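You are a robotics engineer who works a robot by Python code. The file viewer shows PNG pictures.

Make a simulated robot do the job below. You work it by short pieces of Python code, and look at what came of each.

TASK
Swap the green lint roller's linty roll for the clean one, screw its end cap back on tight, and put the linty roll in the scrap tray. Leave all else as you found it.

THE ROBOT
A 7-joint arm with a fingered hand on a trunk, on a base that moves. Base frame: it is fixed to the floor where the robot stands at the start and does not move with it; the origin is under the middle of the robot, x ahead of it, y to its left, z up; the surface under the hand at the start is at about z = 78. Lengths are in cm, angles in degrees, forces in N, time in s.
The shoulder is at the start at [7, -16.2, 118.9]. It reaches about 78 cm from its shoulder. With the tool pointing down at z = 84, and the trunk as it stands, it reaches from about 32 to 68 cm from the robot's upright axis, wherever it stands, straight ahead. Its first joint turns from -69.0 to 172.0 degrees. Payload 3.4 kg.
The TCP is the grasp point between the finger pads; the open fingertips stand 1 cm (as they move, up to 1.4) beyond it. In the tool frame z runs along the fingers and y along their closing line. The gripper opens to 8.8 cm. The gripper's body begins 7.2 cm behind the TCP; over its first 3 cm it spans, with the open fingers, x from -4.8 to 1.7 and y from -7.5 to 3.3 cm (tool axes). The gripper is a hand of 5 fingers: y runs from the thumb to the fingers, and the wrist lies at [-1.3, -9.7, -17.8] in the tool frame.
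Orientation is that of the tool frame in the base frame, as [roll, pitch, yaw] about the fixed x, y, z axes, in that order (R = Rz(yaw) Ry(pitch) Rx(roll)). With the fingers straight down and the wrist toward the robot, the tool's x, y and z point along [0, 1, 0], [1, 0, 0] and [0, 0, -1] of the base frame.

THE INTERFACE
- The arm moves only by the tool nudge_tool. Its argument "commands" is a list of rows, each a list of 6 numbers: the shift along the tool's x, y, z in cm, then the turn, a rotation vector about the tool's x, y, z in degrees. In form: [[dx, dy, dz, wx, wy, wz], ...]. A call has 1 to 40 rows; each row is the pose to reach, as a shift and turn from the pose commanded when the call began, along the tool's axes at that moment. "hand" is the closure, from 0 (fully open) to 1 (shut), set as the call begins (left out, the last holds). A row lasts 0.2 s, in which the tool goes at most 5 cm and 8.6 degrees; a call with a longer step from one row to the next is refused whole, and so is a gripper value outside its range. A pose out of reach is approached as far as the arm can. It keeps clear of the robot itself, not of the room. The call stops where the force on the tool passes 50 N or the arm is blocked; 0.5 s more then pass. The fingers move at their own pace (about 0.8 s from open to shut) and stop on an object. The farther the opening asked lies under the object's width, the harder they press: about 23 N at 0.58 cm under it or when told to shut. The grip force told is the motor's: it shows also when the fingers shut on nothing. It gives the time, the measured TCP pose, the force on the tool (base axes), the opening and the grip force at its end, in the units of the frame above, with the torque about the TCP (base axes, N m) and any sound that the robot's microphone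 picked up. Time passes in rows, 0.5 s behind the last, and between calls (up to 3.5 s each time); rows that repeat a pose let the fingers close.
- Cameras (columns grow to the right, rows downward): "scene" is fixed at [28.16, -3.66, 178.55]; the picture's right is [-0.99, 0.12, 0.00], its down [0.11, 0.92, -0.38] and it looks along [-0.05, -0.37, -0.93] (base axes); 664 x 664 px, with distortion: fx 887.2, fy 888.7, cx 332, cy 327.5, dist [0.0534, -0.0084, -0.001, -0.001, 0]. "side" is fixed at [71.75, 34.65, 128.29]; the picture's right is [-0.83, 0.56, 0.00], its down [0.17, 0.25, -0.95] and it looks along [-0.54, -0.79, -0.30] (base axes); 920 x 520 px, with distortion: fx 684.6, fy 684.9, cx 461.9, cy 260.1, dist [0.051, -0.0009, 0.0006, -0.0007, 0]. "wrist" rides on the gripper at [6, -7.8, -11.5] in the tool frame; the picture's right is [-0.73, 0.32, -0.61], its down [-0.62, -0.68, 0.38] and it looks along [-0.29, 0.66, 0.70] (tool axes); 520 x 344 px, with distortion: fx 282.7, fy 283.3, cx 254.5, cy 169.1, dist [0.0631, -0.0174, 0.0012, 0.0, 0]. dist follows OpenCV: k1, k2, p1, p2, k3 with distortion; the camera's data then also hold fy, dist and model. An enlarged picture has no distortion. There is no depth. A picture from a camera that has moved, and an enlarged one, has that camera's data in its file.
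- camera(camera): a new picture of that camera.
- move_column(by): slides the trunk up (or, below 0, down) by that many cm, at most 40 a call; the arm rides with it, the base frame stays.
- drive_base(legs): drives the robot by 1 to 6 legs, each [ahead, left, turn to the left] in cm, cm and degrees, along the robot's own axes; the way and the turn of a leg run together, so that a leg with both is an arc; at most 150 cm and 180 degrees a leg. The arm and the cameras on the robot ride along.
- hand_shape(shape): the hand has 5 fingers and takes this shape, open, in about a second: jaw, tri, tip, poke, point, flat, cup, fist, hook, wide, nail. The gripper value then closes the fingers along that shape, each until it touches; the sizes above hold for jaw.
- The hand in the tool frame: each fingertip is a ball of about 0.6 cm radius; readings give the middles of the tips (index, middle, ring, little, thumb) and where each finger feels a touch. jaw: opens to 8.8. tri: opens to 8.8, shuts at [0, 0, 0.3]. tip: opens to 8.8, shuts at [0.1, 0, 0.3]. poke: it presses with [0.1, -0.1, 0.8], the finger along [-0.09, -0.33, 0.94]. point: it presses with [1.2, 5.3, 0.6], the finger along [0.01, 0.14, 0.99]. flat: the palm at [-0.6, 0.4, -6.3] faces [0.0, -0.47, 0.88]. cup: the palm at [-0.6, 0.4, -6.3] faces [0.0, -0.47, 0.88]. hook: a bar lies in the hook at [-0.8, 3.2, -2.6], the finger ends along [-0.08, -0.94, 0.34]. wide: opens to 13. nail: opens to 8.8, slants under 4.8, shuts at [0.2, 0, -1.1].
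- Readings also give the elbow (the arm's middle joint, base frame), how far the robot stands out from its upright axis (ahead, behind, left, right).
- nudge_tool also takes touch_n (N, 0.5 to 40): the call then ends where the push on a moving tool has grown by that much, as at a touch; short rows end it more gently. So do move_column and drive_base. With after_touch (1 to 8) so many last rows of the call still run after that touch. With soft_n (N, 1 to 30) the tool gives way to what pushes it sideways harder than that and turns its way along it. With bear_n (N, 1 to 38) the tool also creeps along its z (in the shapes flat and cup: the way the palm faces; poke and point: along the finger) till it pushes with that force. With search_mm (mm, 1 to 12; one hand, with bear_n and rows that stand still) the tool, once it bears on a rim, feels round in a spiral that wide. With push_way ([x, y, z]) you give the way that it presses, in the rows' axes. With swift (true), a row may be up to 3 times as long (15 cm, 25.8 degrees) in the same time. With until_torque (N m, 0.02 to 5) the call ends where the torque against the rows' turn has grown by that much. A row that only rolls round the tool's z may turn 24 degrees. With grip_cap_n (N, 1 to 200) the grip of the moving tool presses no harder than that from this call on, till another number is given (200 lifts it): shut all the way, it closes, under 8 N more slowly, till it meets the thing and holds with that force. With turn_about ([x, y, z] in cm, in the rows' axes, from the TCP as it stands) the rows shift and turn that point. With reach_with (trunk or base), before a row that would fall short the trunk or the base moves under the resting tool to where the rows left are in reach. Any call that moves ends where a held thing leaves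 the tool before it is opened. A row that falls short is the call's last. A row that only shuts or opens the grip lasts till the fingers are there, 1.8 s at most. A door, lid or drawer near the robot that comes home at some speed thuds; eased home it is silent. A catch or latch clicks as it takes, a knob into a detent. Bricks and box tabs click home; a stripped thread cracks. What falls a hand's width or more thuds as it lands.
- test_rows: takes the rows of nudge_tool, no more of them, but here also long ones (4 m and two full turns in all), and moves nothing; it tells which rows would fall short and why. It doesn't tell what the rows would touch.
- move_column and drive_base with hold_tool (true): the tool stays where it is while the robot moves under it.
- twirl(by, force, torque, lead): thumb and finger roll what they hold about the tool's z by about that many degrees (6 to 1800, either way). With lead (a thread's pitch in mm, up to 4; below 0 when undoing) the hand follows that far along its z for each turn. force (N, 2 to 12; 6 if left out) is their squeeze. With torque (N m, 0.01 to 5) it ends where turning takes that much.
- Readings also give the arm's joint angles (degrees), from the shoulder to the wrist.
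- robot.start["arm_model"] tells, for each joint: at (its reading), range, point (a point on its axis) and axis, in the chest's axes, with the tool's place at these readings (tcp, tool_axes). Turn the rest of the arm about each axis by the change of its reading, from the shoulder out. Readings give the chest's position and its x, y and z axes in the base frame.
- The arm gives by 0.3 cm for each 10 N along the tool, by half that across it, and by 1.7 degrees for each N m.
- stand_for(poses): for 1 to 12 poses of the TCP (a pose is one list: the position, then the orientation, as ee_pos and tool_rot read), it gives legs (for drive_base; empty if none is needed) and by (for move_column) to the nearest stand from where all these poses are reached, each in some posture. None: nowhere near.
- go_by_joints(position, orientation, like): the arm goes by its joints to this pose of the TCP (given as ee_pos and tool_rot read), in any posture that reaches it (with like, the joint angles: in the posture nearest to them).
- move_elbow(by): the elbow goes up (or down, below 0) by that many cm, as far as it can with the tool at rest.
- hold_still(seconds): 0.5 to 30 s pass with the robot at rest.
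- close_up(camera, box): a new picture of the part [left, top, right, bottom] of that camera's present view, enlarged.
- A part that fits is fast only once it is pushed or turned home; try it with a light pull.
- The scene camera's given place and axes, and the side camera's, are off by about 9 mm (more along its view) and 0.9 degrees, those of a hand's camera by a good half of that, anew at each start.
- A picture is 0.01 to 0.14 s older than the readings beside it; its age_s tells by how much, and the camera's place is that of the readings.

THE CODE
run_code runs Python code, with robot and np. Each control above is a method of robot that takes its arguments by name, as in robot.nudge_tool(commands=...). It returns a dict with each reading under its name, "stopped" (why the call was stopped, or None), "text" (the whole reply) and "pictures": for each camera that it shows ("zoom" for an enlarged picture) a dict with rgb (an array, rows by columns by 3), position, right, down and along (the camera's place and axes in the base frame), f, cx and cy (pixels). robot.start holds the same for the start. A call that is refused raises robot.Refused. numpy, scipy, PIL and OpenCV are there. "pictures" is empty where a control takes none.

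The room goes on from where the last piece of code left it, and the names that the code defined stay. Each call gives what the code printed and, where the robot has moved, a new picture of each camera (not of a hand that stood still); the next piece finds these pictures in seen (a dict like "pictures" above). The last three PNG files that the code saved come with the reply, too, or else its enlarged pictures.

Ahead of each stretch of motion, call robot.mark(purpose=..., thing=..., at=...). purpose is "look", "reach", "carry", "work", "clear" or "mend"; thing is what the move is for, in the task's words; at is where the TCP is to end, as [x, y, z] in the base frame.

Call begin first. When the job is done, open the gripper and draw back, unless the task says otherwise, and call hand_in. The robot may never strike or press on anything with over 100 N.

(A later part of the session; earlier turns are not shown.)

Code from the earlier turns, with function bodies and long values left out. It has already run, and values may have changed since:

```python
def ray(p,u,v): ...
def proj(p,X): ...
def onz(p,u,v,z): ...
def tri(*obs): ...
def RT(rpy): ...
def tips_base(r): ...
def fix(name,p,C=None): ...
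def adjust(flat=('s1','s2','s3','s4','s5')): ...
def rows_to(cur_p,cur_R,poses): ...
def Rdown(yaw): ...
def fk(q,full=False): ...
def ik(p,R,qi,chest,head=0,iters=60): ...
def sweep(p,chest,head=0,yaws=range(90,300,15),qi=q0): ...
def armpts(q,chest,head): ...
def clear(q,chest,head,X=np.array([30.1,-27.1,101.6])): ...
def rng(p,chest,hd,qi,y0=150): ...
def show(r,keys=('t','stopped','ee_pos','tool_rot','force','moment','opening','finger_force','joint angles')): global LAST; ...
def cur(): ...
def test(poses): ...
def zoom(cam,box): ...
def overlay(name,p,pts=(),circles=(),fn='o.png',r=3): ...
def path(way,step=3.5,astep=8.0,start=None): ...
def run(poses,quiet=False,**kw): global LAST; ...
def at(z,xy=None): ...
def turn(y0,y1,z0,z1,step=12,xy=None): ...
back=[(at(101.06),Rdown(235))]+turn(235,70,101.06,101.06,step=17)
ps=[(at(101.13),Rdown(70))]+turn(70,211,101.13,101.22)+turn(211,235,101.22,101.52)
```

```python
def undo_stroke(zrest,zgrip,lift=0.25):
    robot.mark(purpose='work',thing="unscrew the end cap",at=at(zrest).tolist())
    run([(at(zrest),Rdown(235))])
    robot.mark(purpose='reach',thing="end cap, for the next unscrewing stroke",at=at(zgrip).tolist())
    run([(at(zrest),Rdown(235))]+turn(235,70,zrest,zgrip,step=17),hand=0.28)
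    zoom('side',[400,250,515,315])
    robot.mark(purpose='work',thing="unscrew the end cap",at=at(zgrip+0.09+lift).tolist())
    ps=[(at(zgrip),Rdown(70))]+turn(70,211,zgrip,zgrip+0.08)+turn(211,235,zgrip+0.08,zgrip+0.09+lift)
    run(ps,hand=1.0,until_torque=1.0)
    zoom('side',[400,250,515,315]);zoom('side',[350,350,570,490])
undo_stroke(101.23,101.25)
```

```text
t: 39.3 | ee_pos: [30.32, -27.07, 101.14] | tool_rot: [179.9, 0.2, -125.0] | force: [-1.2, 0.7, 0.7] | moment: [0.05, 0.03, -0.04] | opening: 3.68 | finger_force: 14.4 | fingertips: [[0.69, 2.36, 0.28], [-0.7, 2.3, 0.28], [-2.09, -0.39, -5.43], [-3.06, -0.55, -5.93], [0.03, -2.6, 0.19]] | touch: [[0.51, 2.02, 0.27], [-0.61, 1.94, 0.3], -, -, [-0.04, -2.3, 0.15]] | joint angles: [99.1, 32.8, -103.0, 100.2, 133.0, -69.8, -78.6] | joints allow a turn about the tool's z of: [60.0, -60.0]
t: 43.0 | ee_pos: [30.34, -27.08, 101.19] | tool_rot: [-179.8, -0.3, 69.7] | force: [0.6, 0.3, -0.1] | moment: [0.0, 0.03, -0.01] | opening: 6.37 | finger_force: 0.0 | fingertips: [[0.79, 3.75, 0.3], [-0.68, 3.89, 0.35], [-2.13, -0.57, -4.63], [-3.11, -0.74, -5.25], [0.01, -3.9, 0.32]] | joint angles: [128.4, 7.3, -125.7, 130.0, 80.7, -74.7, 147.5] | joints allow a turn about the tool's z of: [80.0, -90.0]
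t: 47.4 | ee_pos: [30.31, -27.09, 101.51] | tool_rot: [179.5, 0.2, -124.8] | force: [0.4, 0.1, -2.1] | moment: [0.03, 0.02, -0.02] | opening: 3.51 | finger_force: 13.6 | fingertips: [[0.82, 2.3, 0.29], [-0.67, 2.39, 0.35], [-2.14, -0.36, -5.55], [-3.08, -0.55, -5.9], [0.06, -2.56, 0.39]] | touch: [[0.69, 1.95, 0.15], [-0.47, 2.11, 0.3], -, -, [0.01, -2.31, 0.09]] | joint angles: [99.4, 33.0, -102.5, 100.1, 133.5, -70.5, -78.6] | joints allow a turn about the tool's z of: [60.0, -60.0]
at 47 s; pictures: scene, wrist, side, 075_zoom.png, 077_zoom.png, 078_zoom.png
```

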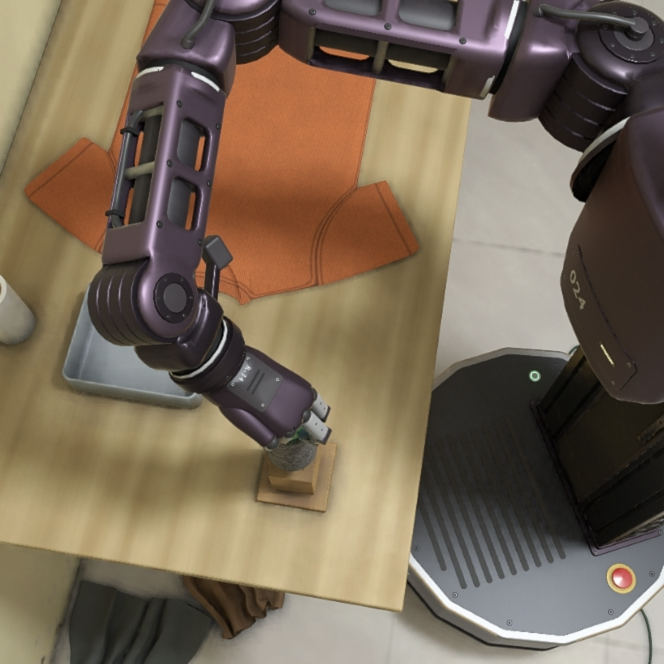

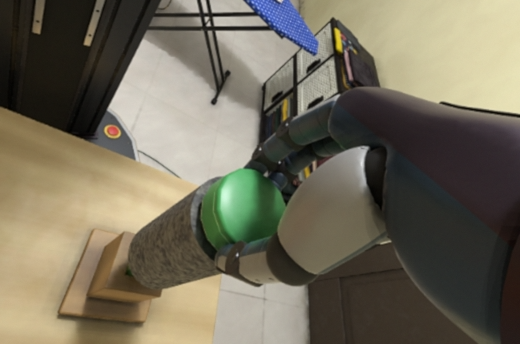

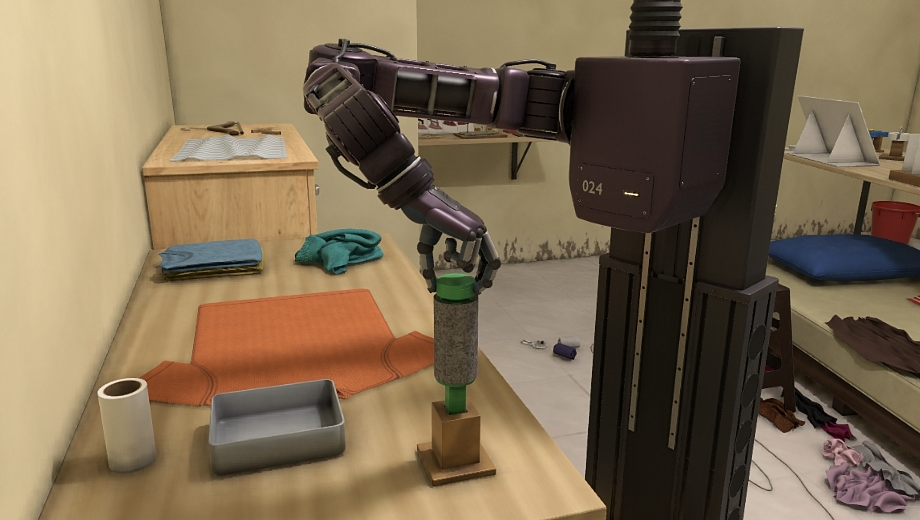

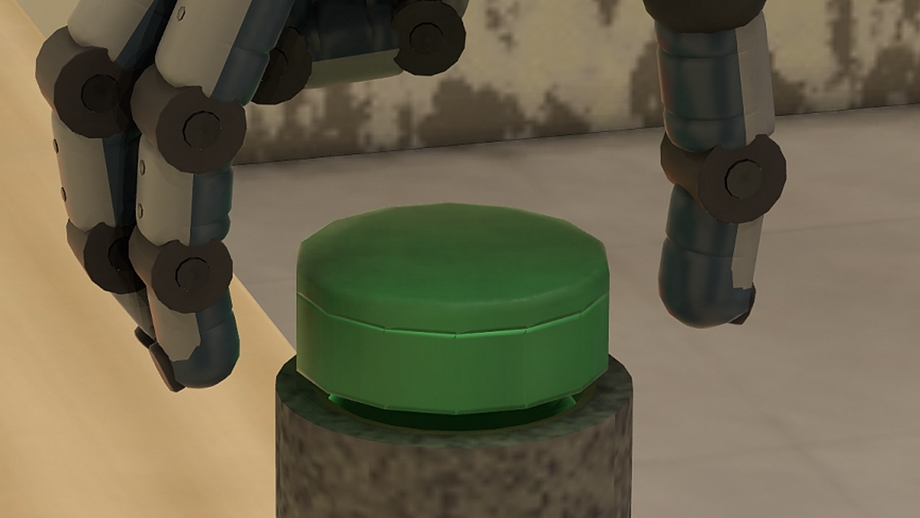

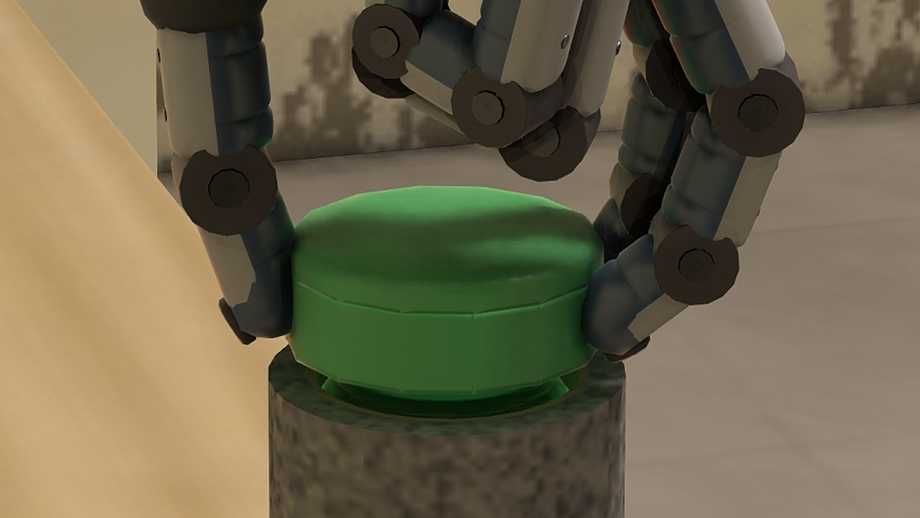

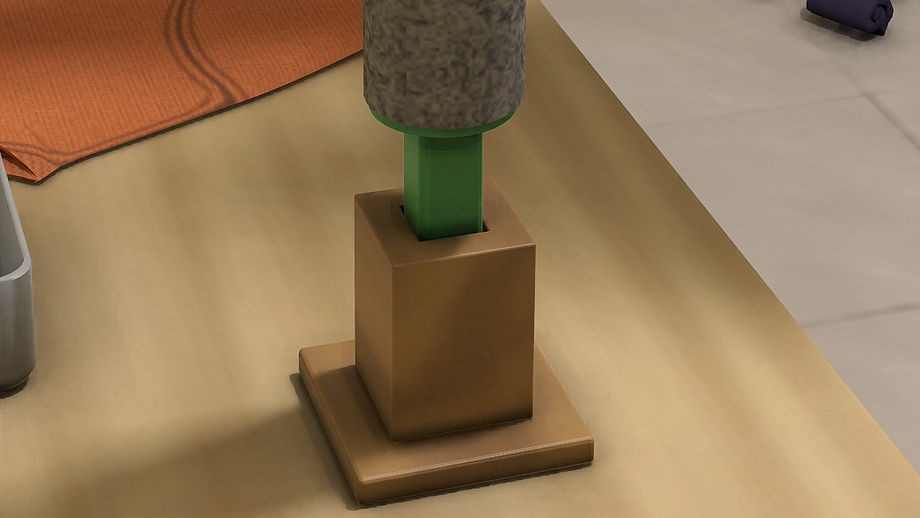

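```python
A1=zoom('side',[425,272,490,312]);A3=zoom('wrist',[180,155,310,275])
r=robot.hold_still(seconds=0.5);print(r['text'])
A1=zoom('side',[400,250,515,315])
```

```text
t: 47.9
ee_pos: [30.3, -27.08, 101.51]
tool_rot: [179.5, 0.1, -124.9]
force: [-0.4, 1.8, -1.7]
mean force: [0.55, 0.83, -1.15]
moment: [0.06, 0.06, -0.02]
opening: 3.48
finger_force: 14.1
shape: tri
fingertips: [[0.82, 2.3, 0.29], [-0.67, 2.39, 0.35], [-2.14, -0.36, -5.55], [-3.08, -0.55, -5.9], [0.06, -2.56, 0.39]]
touch: [[0.71, 2.01, 0.3], [-0.46, 2.12, 0.25], -, -, [-0.02, -2.29, 0.09]]
joint angles: [99.4, 32.9, -102.5, 100.2, 133.5, -70.4, -78.4]
elbow: [29.67, -56.03, 122.83]
trunk travel left (down, up): [-67.5, 26.5]
robot x, y, heading: [-8.92, -31.68, 10.2]
stands out: [53.4, 26.1, 26.1, 37.5]
chest position: [-8.92, -32.08, 119.03]
chest axes: [[0.9843, 0.1766, -0.0012], [-0.1766, 0.9843, 0.0013], [0.0014, -0.0011, 1.0]]
at 48 s; pictures: scene, wrist, side, 080_zoom.png, 081_zoom.png, 083_zoom.png
```

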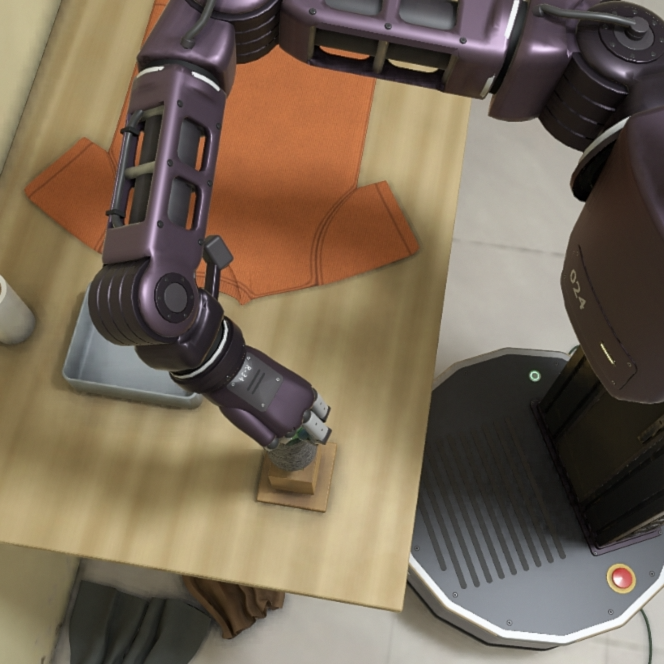

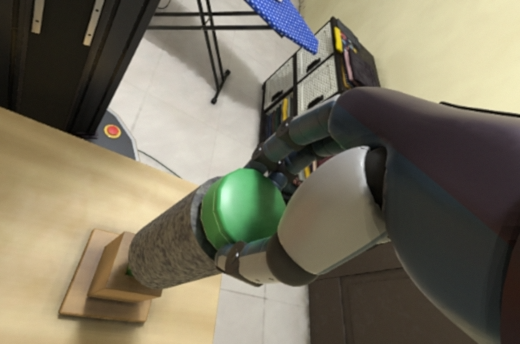

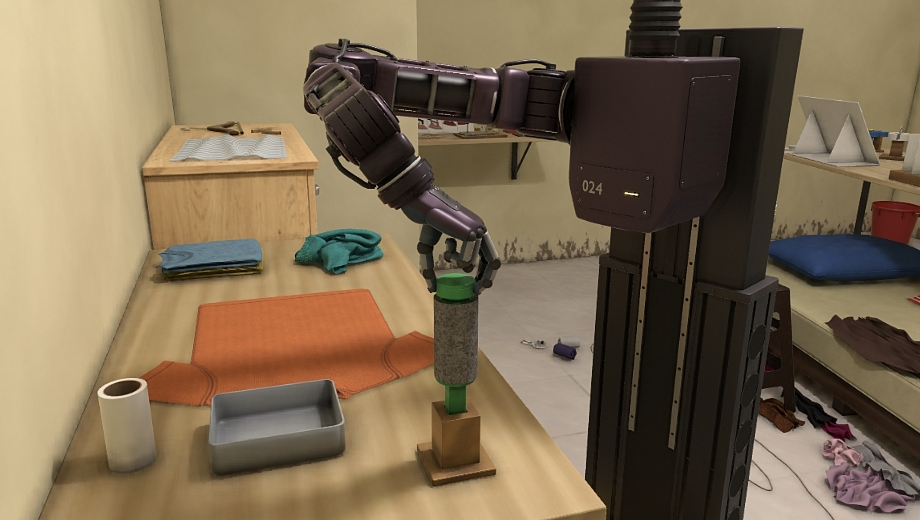

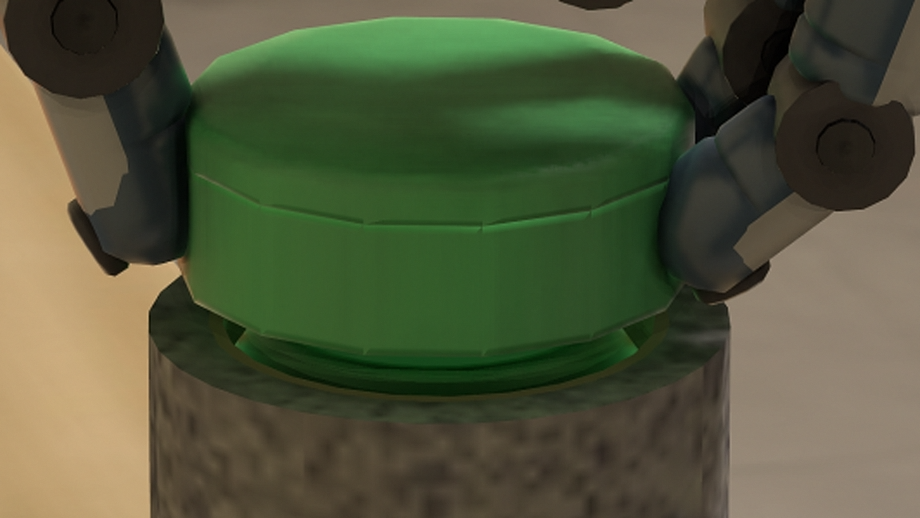

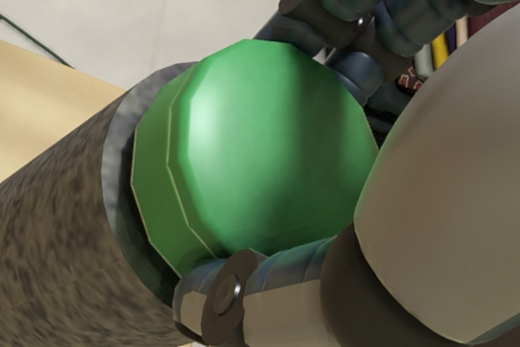

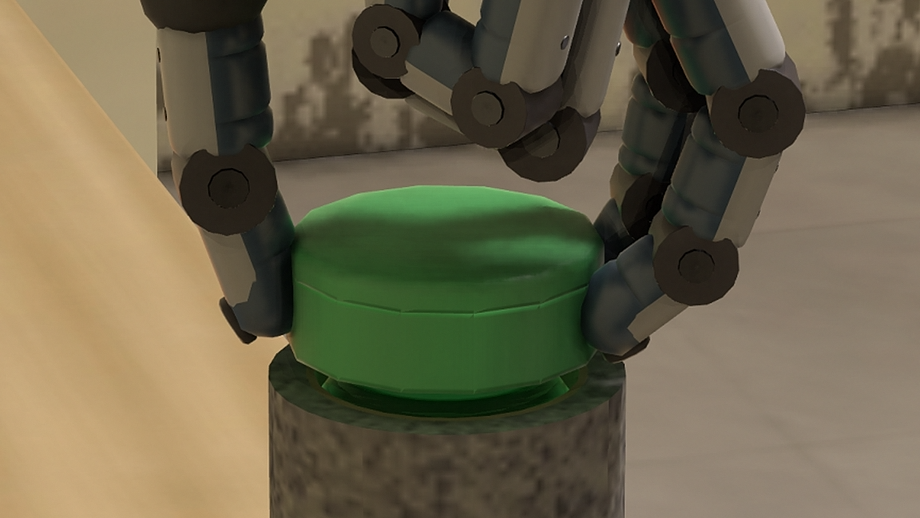

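```python
def undo_stroke(zrest,zgrip,lift=0.25,cap=None):
    robot.mark(purpose='work',thing="unscrew the end cap",at=at(zrest).tolist())
    run([(at(zrest),Rdown(235))])
    robot.mark(purpose='reach',thing="end cap, for the next unscrewing stroke",at=at(zgrip).tolist())
    run([(at(zrest),Rdown(235))]+turn(235,70,zrest,zgrip,step=17),hand=0.28)
    zoom('side',[400,250,515,315])
    robot.mark(purpose='work',thing="unscrew the end cap",at=at(zgrip+0.09+lift).tolist())
    ps=[(at(zgrip),Rdown(70))]+turn(70,211,zgrip,zgrip+0.08)+turn(211,235,zgrip+0.08,zgrip+0.09+lift)
    run(ps,hand=1.0,until_torque=1.0,**({'grip_cap_n':cap} if cap else {}))
    zoom('side',[400,250,515,315]);zoom('side',[350,350,570,490])
undo_stroke(101.35,101.3,lift=0.3,cap=9)
```

```text
t: 48.5 | ee_pos: [30.35, -26.88, 101.39] | tool_rot: [179.9, -0.1, -124.8] | force: [-0.8, 1.0, -0.9] | moment: [0.03, 0.06, 0.03] | opening: 3.48 | finger_force: 14.2 | fingertips: [[0.82, 2.3, 0.29], [-0.67, 2.39, 0.35], [-2.14, -0.36, -5.55], [-3.08, -0.55, -5.9], [0.06, -2.56, 0.39]] | touch: [[0.7, 1.97, 0.3], [-0.47, 2.07, 0.23], -, -, [0.11, -2.31, 0.04]] | joint angles: [99.4, 32.7, -102.7, 100.1, 133.1, -70.4, -78.2] | joints allow a turn about the tool's z of: [60.0, -60.0]
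t: 52.2 | ee_pos: [30.33, -26.84, 101.34] | tool_rot: [-179.9, -0.1, 69.7] | force: [0.2, -0.9, -0.4] | moment: [0.01, -0.01, -0.01] | opening: 6.52 | finger_force: 0.0 | fingertips: [[0.74, 3.83, 0.41], [-0.7, 3.8, 0.33], [-2.01, -0.62, -4.63], [-3.0, -0.7, -5.18], [-0.04, -3.77, 0.29]] | joint angles: [128.7, 6.8, -126.5, 130.0, 80.6, -73.7, 147.8] | joints allow a turn about the tool's z of: [80.0, -90.0]
t: 56.5 | ee_pos: [30.37, -27.06, 101.54] | tool_rot: [179.6, 0.0, -125.1] | force: [-0.6, 1.5, -2.0] | moment: [0.05, 0.04, -0.04] | opening: 3.6 | finger_force: 9.6 | fingertips: [[0.73, 2.34, 0.33], [-0.71, 2.18, 0.36], [-2.07, -0.44, -5.49], [-3.1, -0.55, -5.92], [-0.07, -2.8, 0.15]] | touch: [[0.65, 1.96, 0.37], [-0.6, 1.73, 0.3], -, -, [-0.13, -2.34, 0.1]] | joint angles: [100.1, 32.7, -103.7, 100.1, 134.0, -69.8, -78.8] | joints allow a turn about the tool's z of: [60.0, -50.0]
at 57 s; pictures: scene, wrist, side, 087_zoom.png, 089_zoom.png, 090_zoom.png
```

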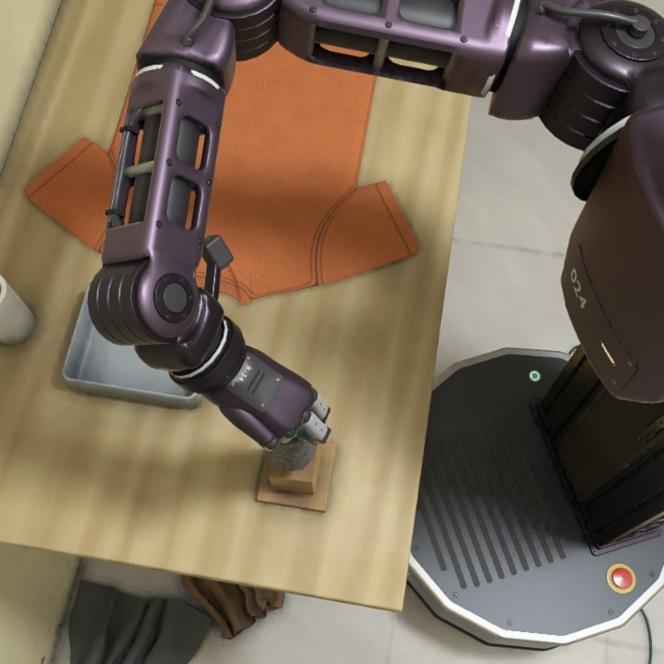

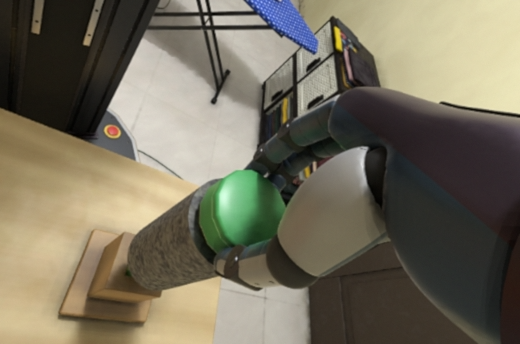

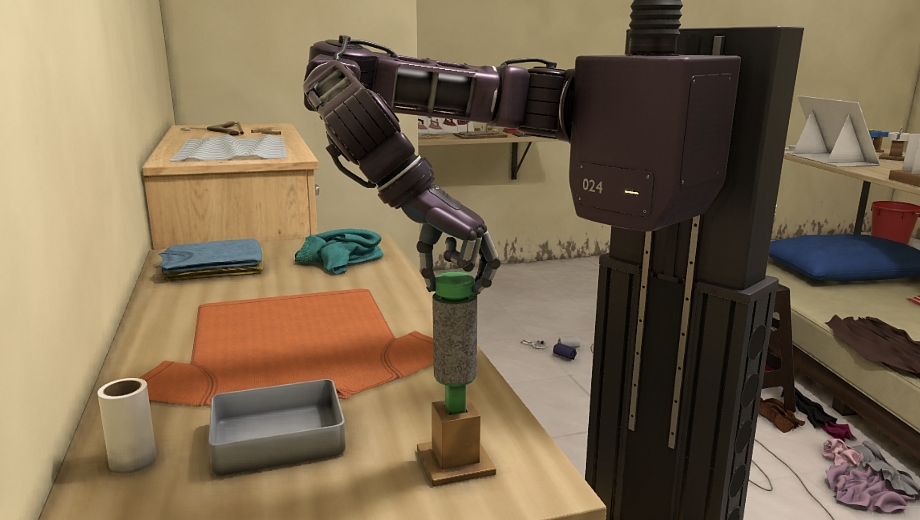

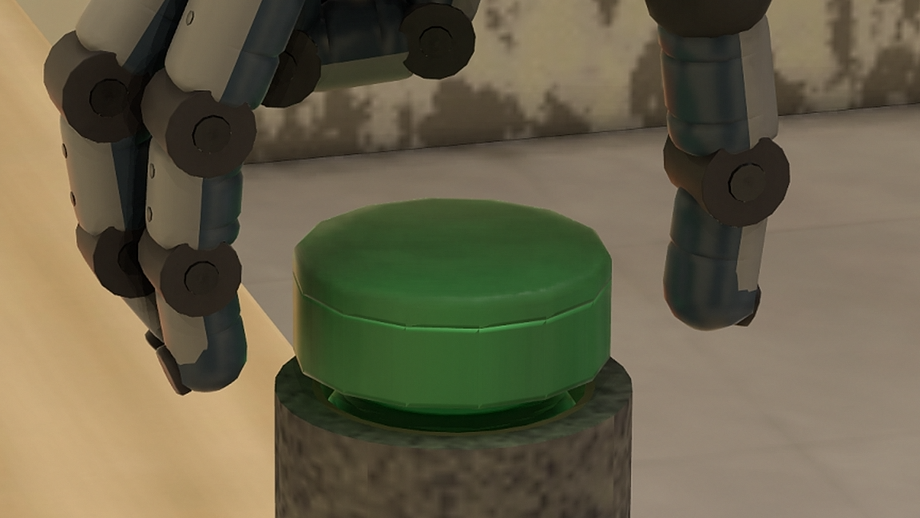

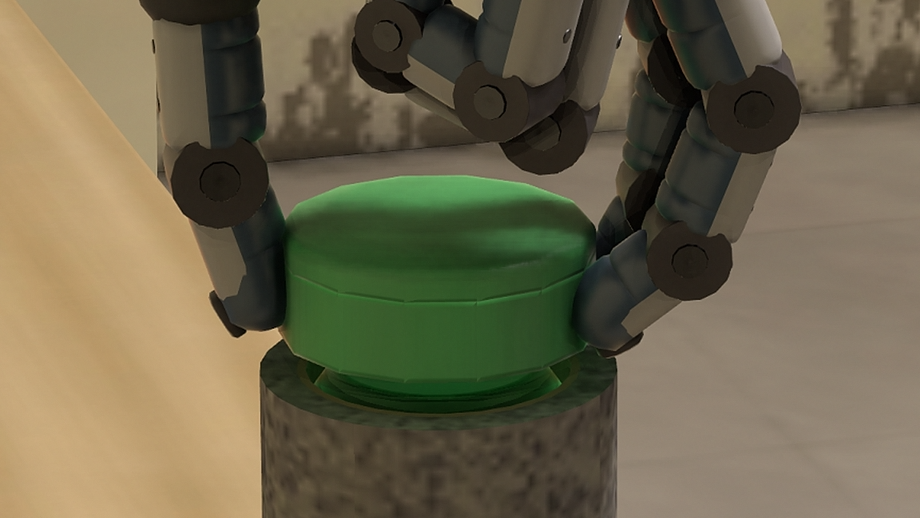

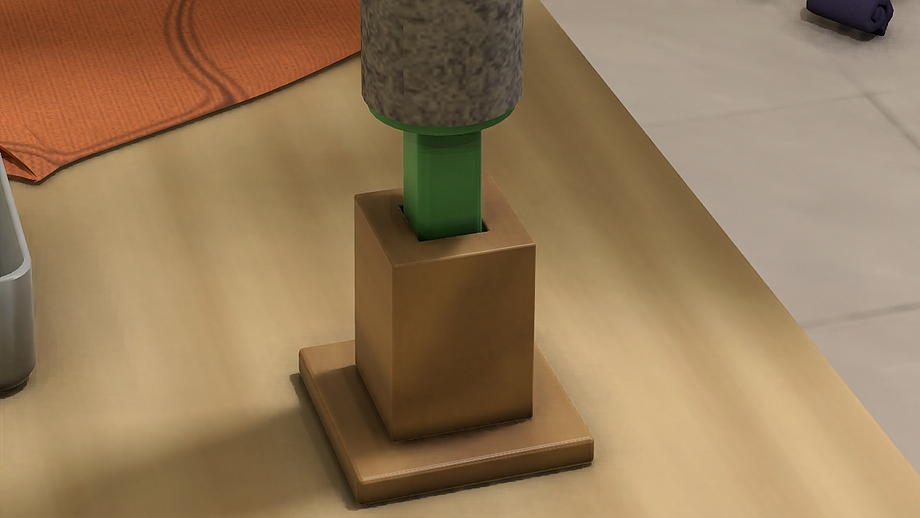

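```python
undo_stroke(101.35,101.4,lift=0.3)
```

```text
t: 57.0 | ee_pos: [30.32, -26.99, 101.44] | tool_rot: [179.8, -0.1, -125.3] | force: [-1.0, 0.4, 0.6] | moment: [0.0, 0.05, -0.05] | opening: 3.6 | finger_force: 9.1 | fingertips: [[0.73, 2.34, 0.33], [-0.71, 2.18, 0.36], [-2.07, -0.44, -5.49], [-3.1, -0.55, -5.92], [-0.07, -2.8, 0.15]] | touch: [[0.76, 2.01, 0.4], [-0.6, 1.92, 0.31], -, -, [-0.12, -2.37, 0.11]] | joint angles: [99.9, 32.6, -103.8, 100.0, 133.7, -69.6, -78.7] | joints allow a turn about the tool's z of: [60.0, -60.0]
t: 60.5 | ee_pos: [30.25, -27.04, 101.33] | tool_rot: [-179.8, 0.1, 69.8] | force: [0.3, 0.1, 0.2] | moment: [-0.02, 0.03, 0.02] | opening: 6.52 | finger_force: 0.0 | fingertips: [[0.7, 3.8, 0.47], [-0.81, 3.77, 0.4], [-2.17, -0.57, -4.73], [-3.06, -0.68, -5.26], [0.04, -3.8, 0.41]] | joint angles: [129.5, 6.2, -126.8, 129.9, 81.3, -73.1, 147.5] | joints allow a turn about the tool's z of: [80.0, -90.0]
t: 64.9 | ee_pos: [30.29, -26.99, 101.47] | tool_rot: [179.4, 0.1, -125.0] | force: [0.4, 3.9, -6.1] | moment: [0.02, 0.07, -0.03] | opening: 3.49 | finger_force: 8.7 | fingertips: [[0.67, 2.4, 0.33], [-0.8, 2.03, 0.35], [-2.12, -0.4, -5.52], [-3.06, -0.45, -5.86], [0.07, -2.68, 0.12]] | touch: [[0.66, 1.98, 0.32], [-0.64, 1.83, 0.42], -, -, [0.1, -2.32, -0.11]] | joint angles: [99.2, 32.9, -102.5, 100.2, 133.4, -70.2, -78.4] | joints allow a turn about the tool's z of: [60.0, -50.0]
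at 65 s; pictures: scene, wrist, side, 094_zoom.png, 096_zoom.png, 097_zoom.png
```

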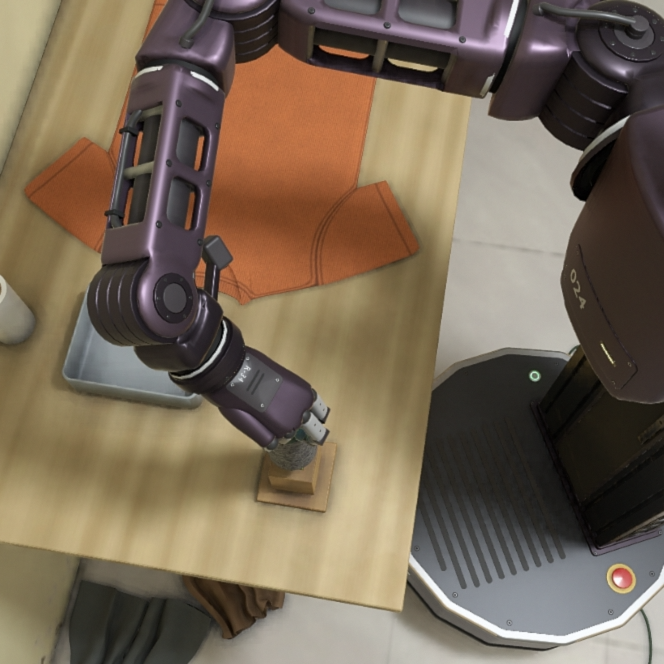

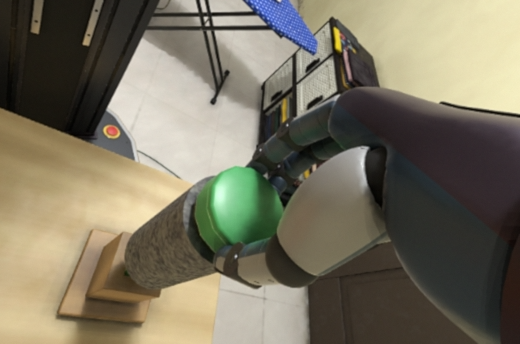

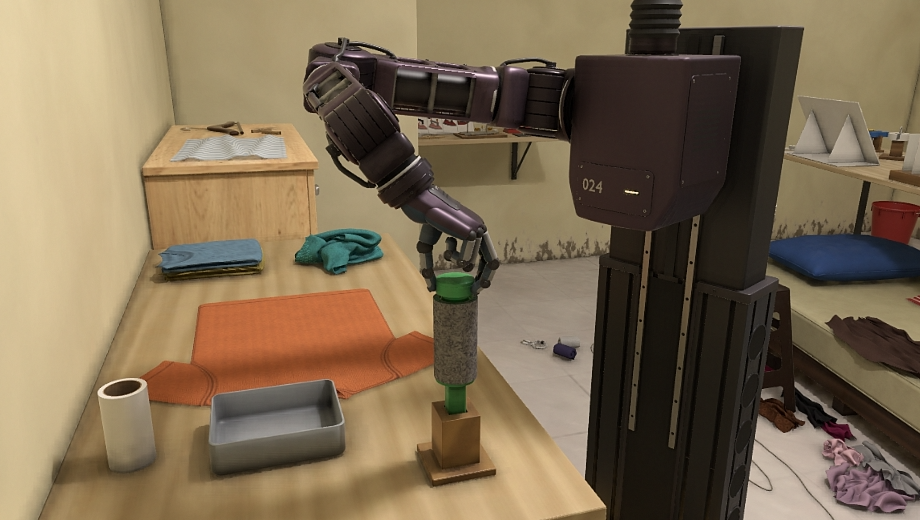

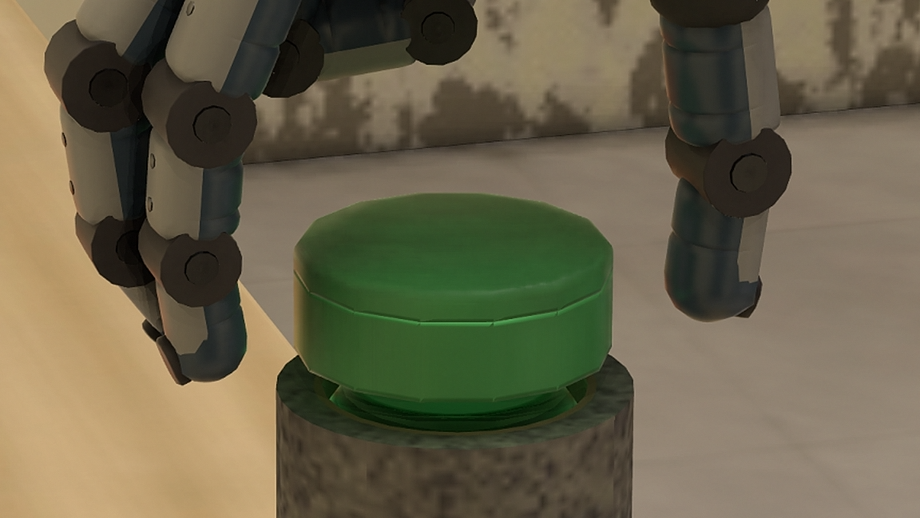

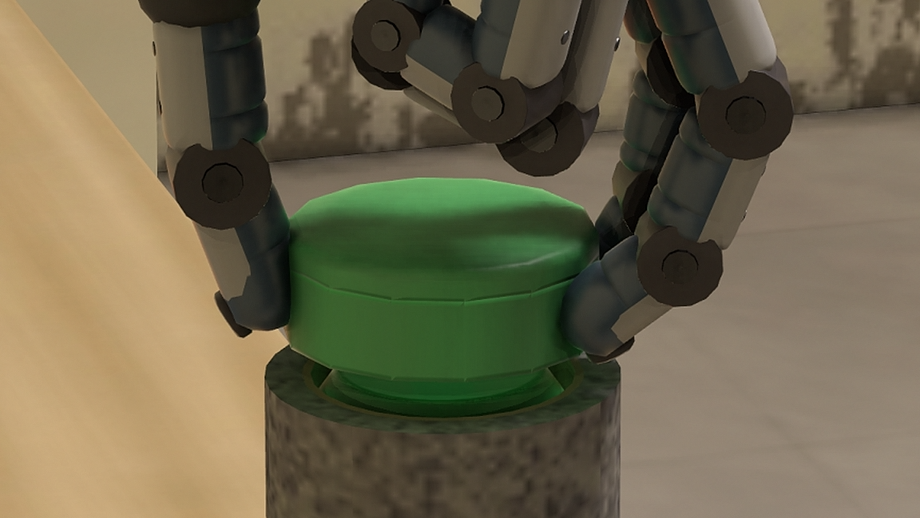

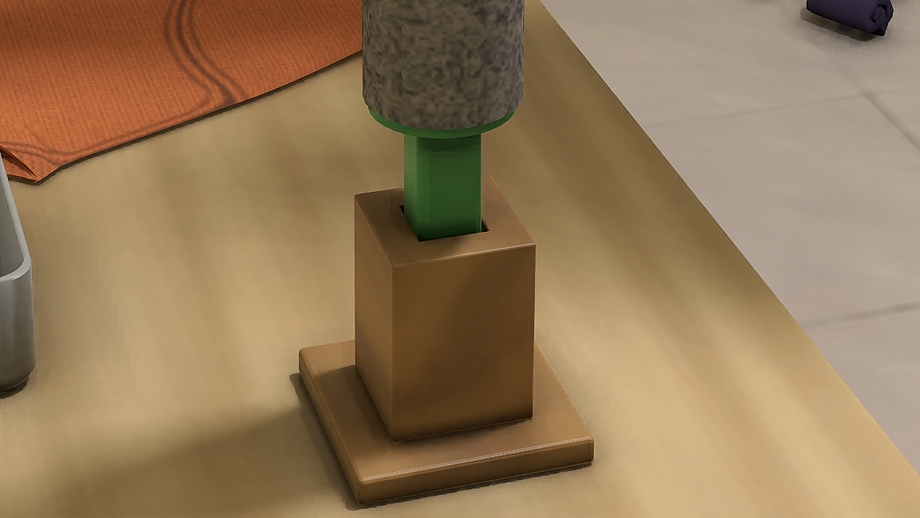

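```python
robot.mark(purpose='work',thing="unscrew the end cap",at=at(101.45).tolist())
run([(at(101.45),Rdown(235))])
robot.mark(purpose='reach',thing="end cap, for the next unscrewing stroke",at=at(101.5).tolist())
run([(at(101.45),Rdown(235))]+turn(235,70,101.45,101.5,step=17),hand=0.28)
A0=zoom('side',[400,250,515,315]);A1=zoom('side',[425,272,490,312]);A3=zoom('wrist',[180,155,310,275])
```

```text
t: 65.5 | ee_pos: [30.2, -26.89, 101.45] | tool_rot: [179.9, 0.0, -124.8] | force: [-0.3, 2.3, 0.1] | moment: [0.05, 0.04, -0.05] | opening: 3.5 | finger_force: 9.2 | fingertips: [[0.61, 2.27, 0.3], [-0.83, 2.08, 0.31], [-2.12, -0.4, -5.52], [-3.06, -0.45, -5.86], [0.07, -2.68, 0.12]] | touch: [[0.76, 2.05, 0.31], [-0.57, 1.83, 0.32], -, -, [0.04, -2.32, -0.04]] | joint angles: [99.2, 32.7, -102.6, 100.1, 133.0, -70.3, -78.3] | joints allow a turn about the tool's z of: [60.0, -60.0]
t: 69.2 | ee_pos: [30.3, -26.98, 101.5] | tool_rot: [-179.8, 0.1, 69.8] | force: [0.5, -0.4, -0.1] | moment: [0.0, 0.0, 0.01] | opening: 6.39 | finger_force: 0.1 | fingertips: [[0.69, 3.76, 0.46], [-0.7, 3.74, 0.42], [-2.18, -0.55, -4.71], [-3.12, -0.74, -5.15], [0.0, -3.97, 0.2]] | joint angles: [129.4, 6.6, -126.3, 130.0, 81.5, -73.7, 147.3] | joints allow a turn about the tool's z of: [80.0, -90.0]
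at 69 s; pictures: scene, wrist, side, 101_zoom.png, 102_zoom.png, 103_zoom.png
```

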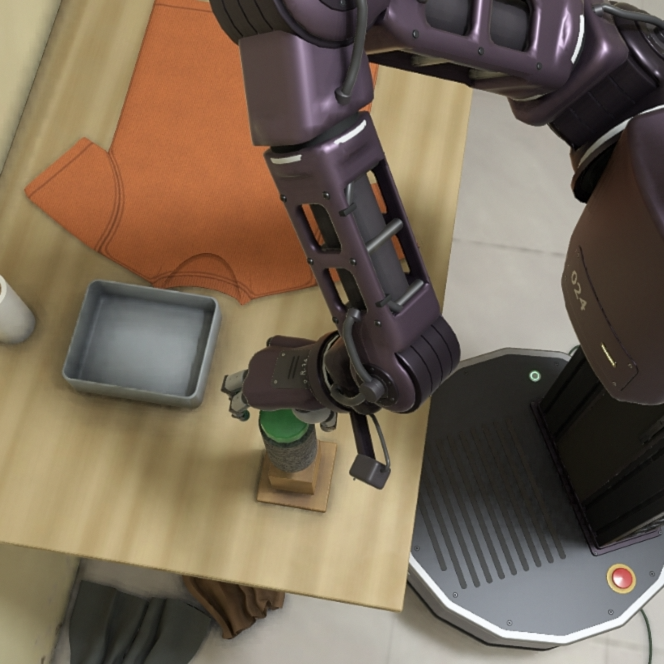

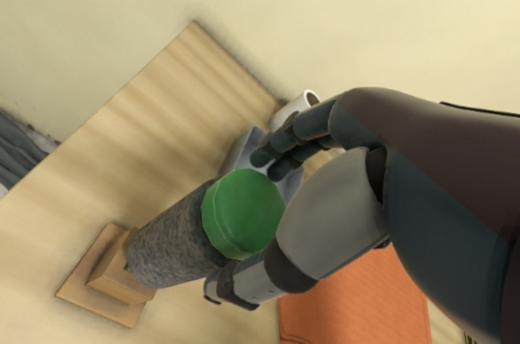

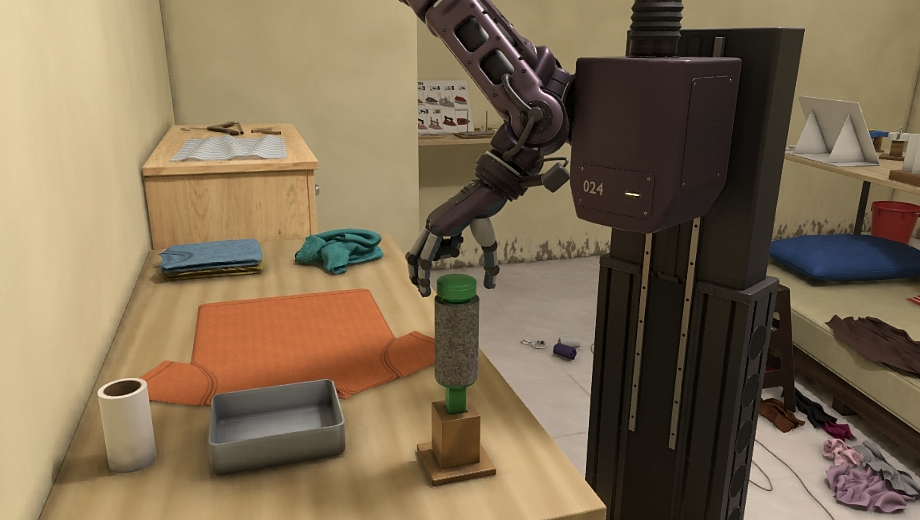

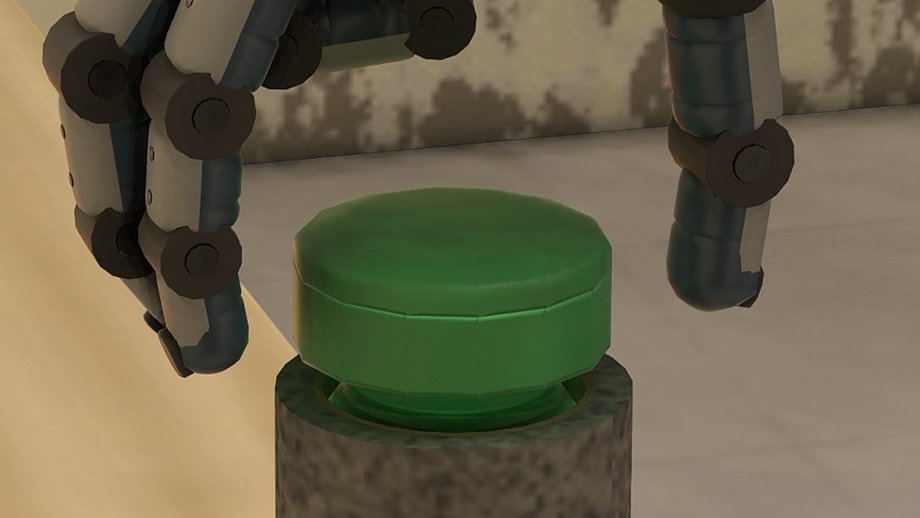

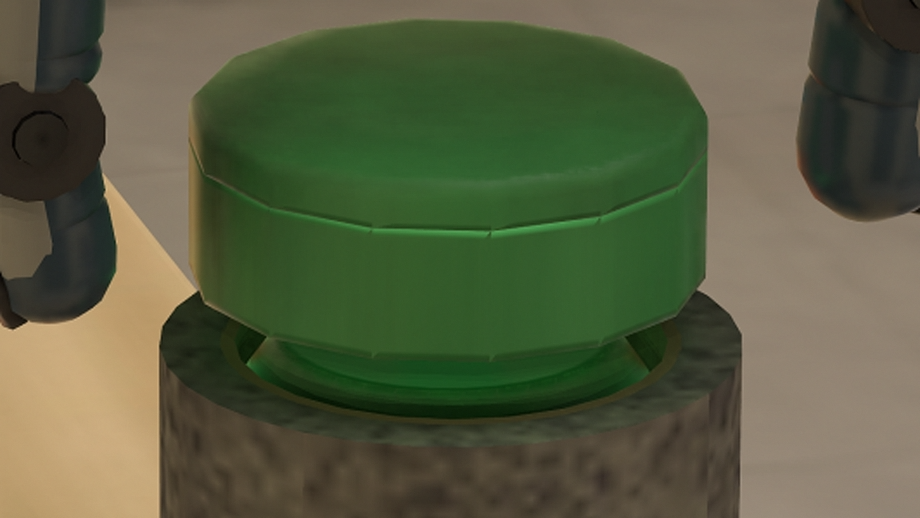

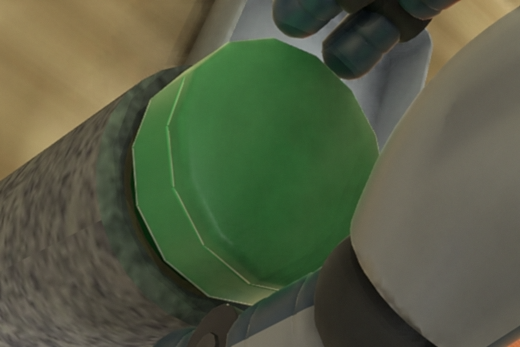

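```python
zg=101.5
robot.mark(purpose='work',thing="unscrew the end cap",at=at(zg+0.39).tolist())
ps=[(at(zg),Rdown(70))]+turn(70,211,zg,zg+0.08)+turn(211,235,zg+0.08,zg+0.39)
run(ps,hand=1.0,until_torque=1.0)
A0=zoom('side',[400,250,515,315]);A2=zoom('side',[350,350,570,490])
```

```text
t: 73.5 | ee_pos: [30.38, -26.91, 102.04] | tool_rot: [179.6, 0.0, -124.9] | force: [0.8, 0.0, -0.5] | moment: [-0.01, -0.01, 0.04] | opening: 3.79 | finger_force: 6.0 | fingertips: [[0.67, 2.51, 0.26], [-0.79, 2.41, 0.31], [-2.08, -0.27, -5.47], [-3.12, -0.51, -5.91], [-0.04, -2.67, 0.14]] | touch: [[0.45, 2.18, 0.3], [-0.64, 1.97, 0.37], -, -, [-0.03, -2.18, 0.05]] | joint angles: [99.6, 32.7, -102.4, 99.8, 133.7, -70.7, -78.2] | joints allow a turn about the tool's z of: [60.0, -50.0]
at 74 s; pictures: scene, wrist, side, 106_zoom.png, 107_zoom.png
```

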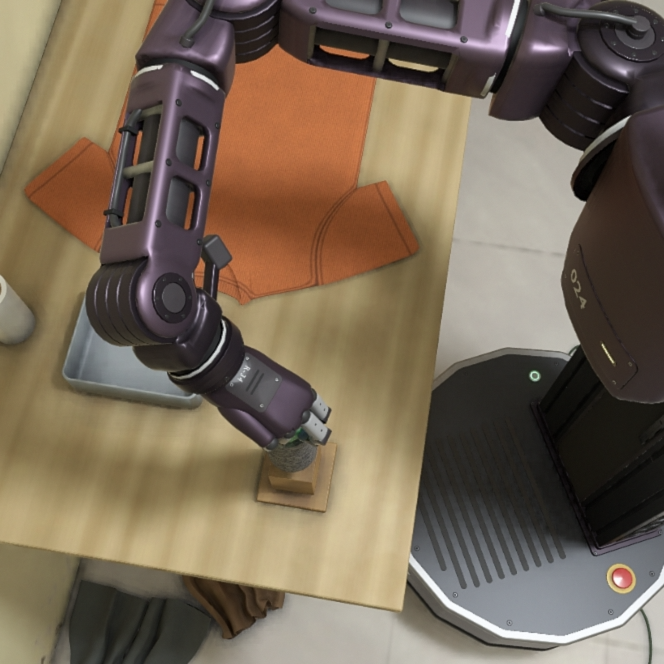

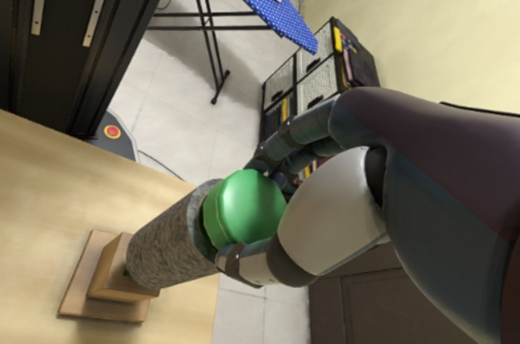

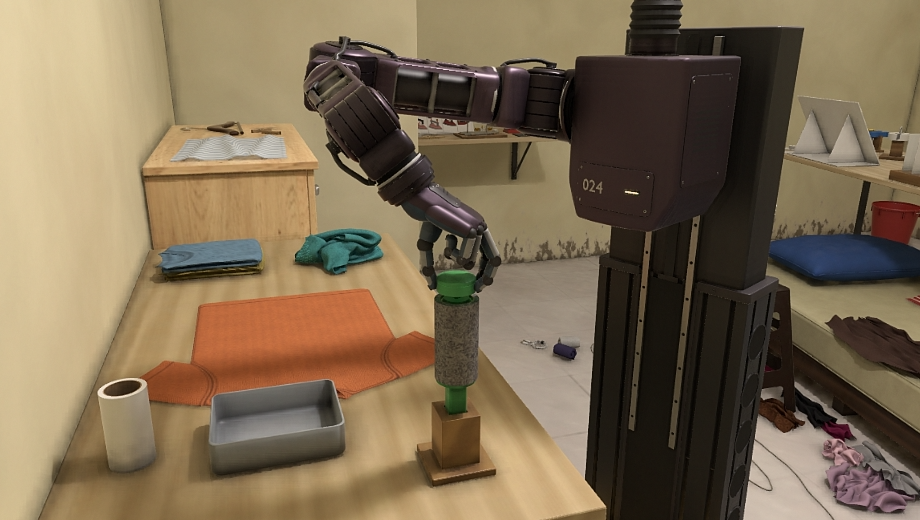

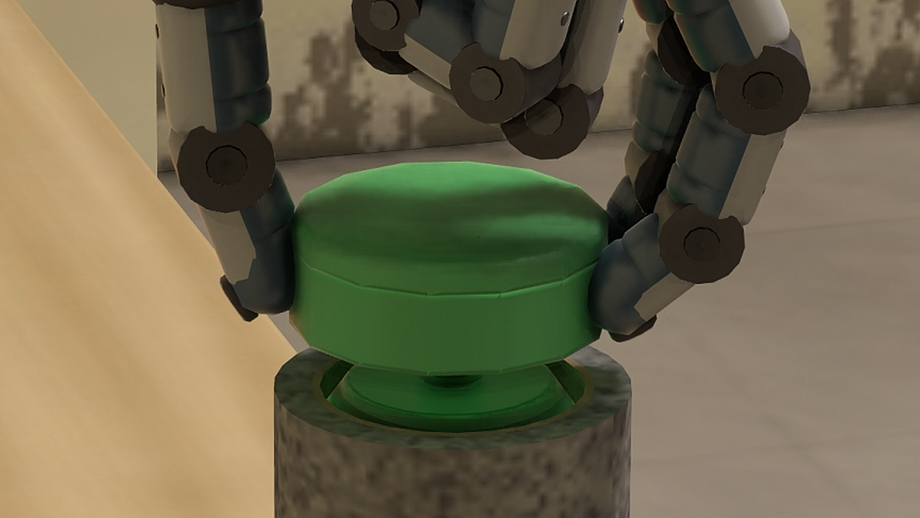

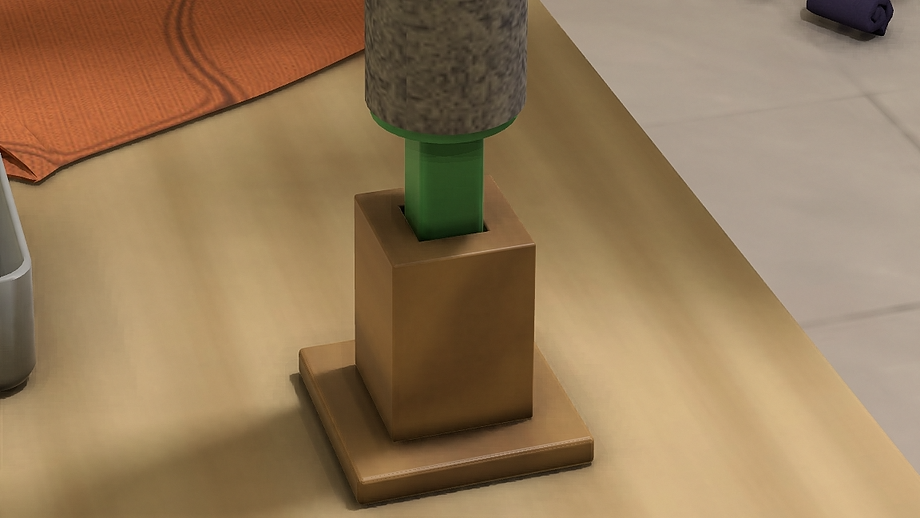

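```python
robot.mark(purpose='carry',thing="end cap",at=at(105.5).tolist())
run(path([(at(102.8),Rdown(235),0.5),(at(105.5),Rdown(235),1.4)]))
A0=zoom('side',[400,250,515,315]);A3=zoom('wrist',[130,150,310,300]);A2=zoom('scene',[250,390,330,470])
```

```text
t: 74.9 | ee_pos: [30.25, -27.01, 105.47] | tool_rot: [179.7, 0.0, -125.3] | force: [0.0, -0.3, 0.4] | moment: [0.0, 0.0, 0.02] | opening: 3.75 | finger_force: 6.4 | fingertips: [[0.69, 2.61, 0.31], [-0.79, 2.41, 0.31], [-2.08, -0.27, -5.47], [-3.12, -0.51, -5.91], [0.02, -2.6, 0.22]] | touch: [[0.48, 2.24, 0.3], [-0.65, 2.02, 0.29], -, -, [-0.2, -2.2, 0.18]] | joint angles: [104.3, 32.8, -101.2, 99.4, 137.6, -73.7, -76.6] | joints allow a turn about the tool's z of: [70.0, -30.0]
at 75 s; pictures: scene, wrist, side, 110_zoom.png, 111_zoom.png, 112_zoom.png
```

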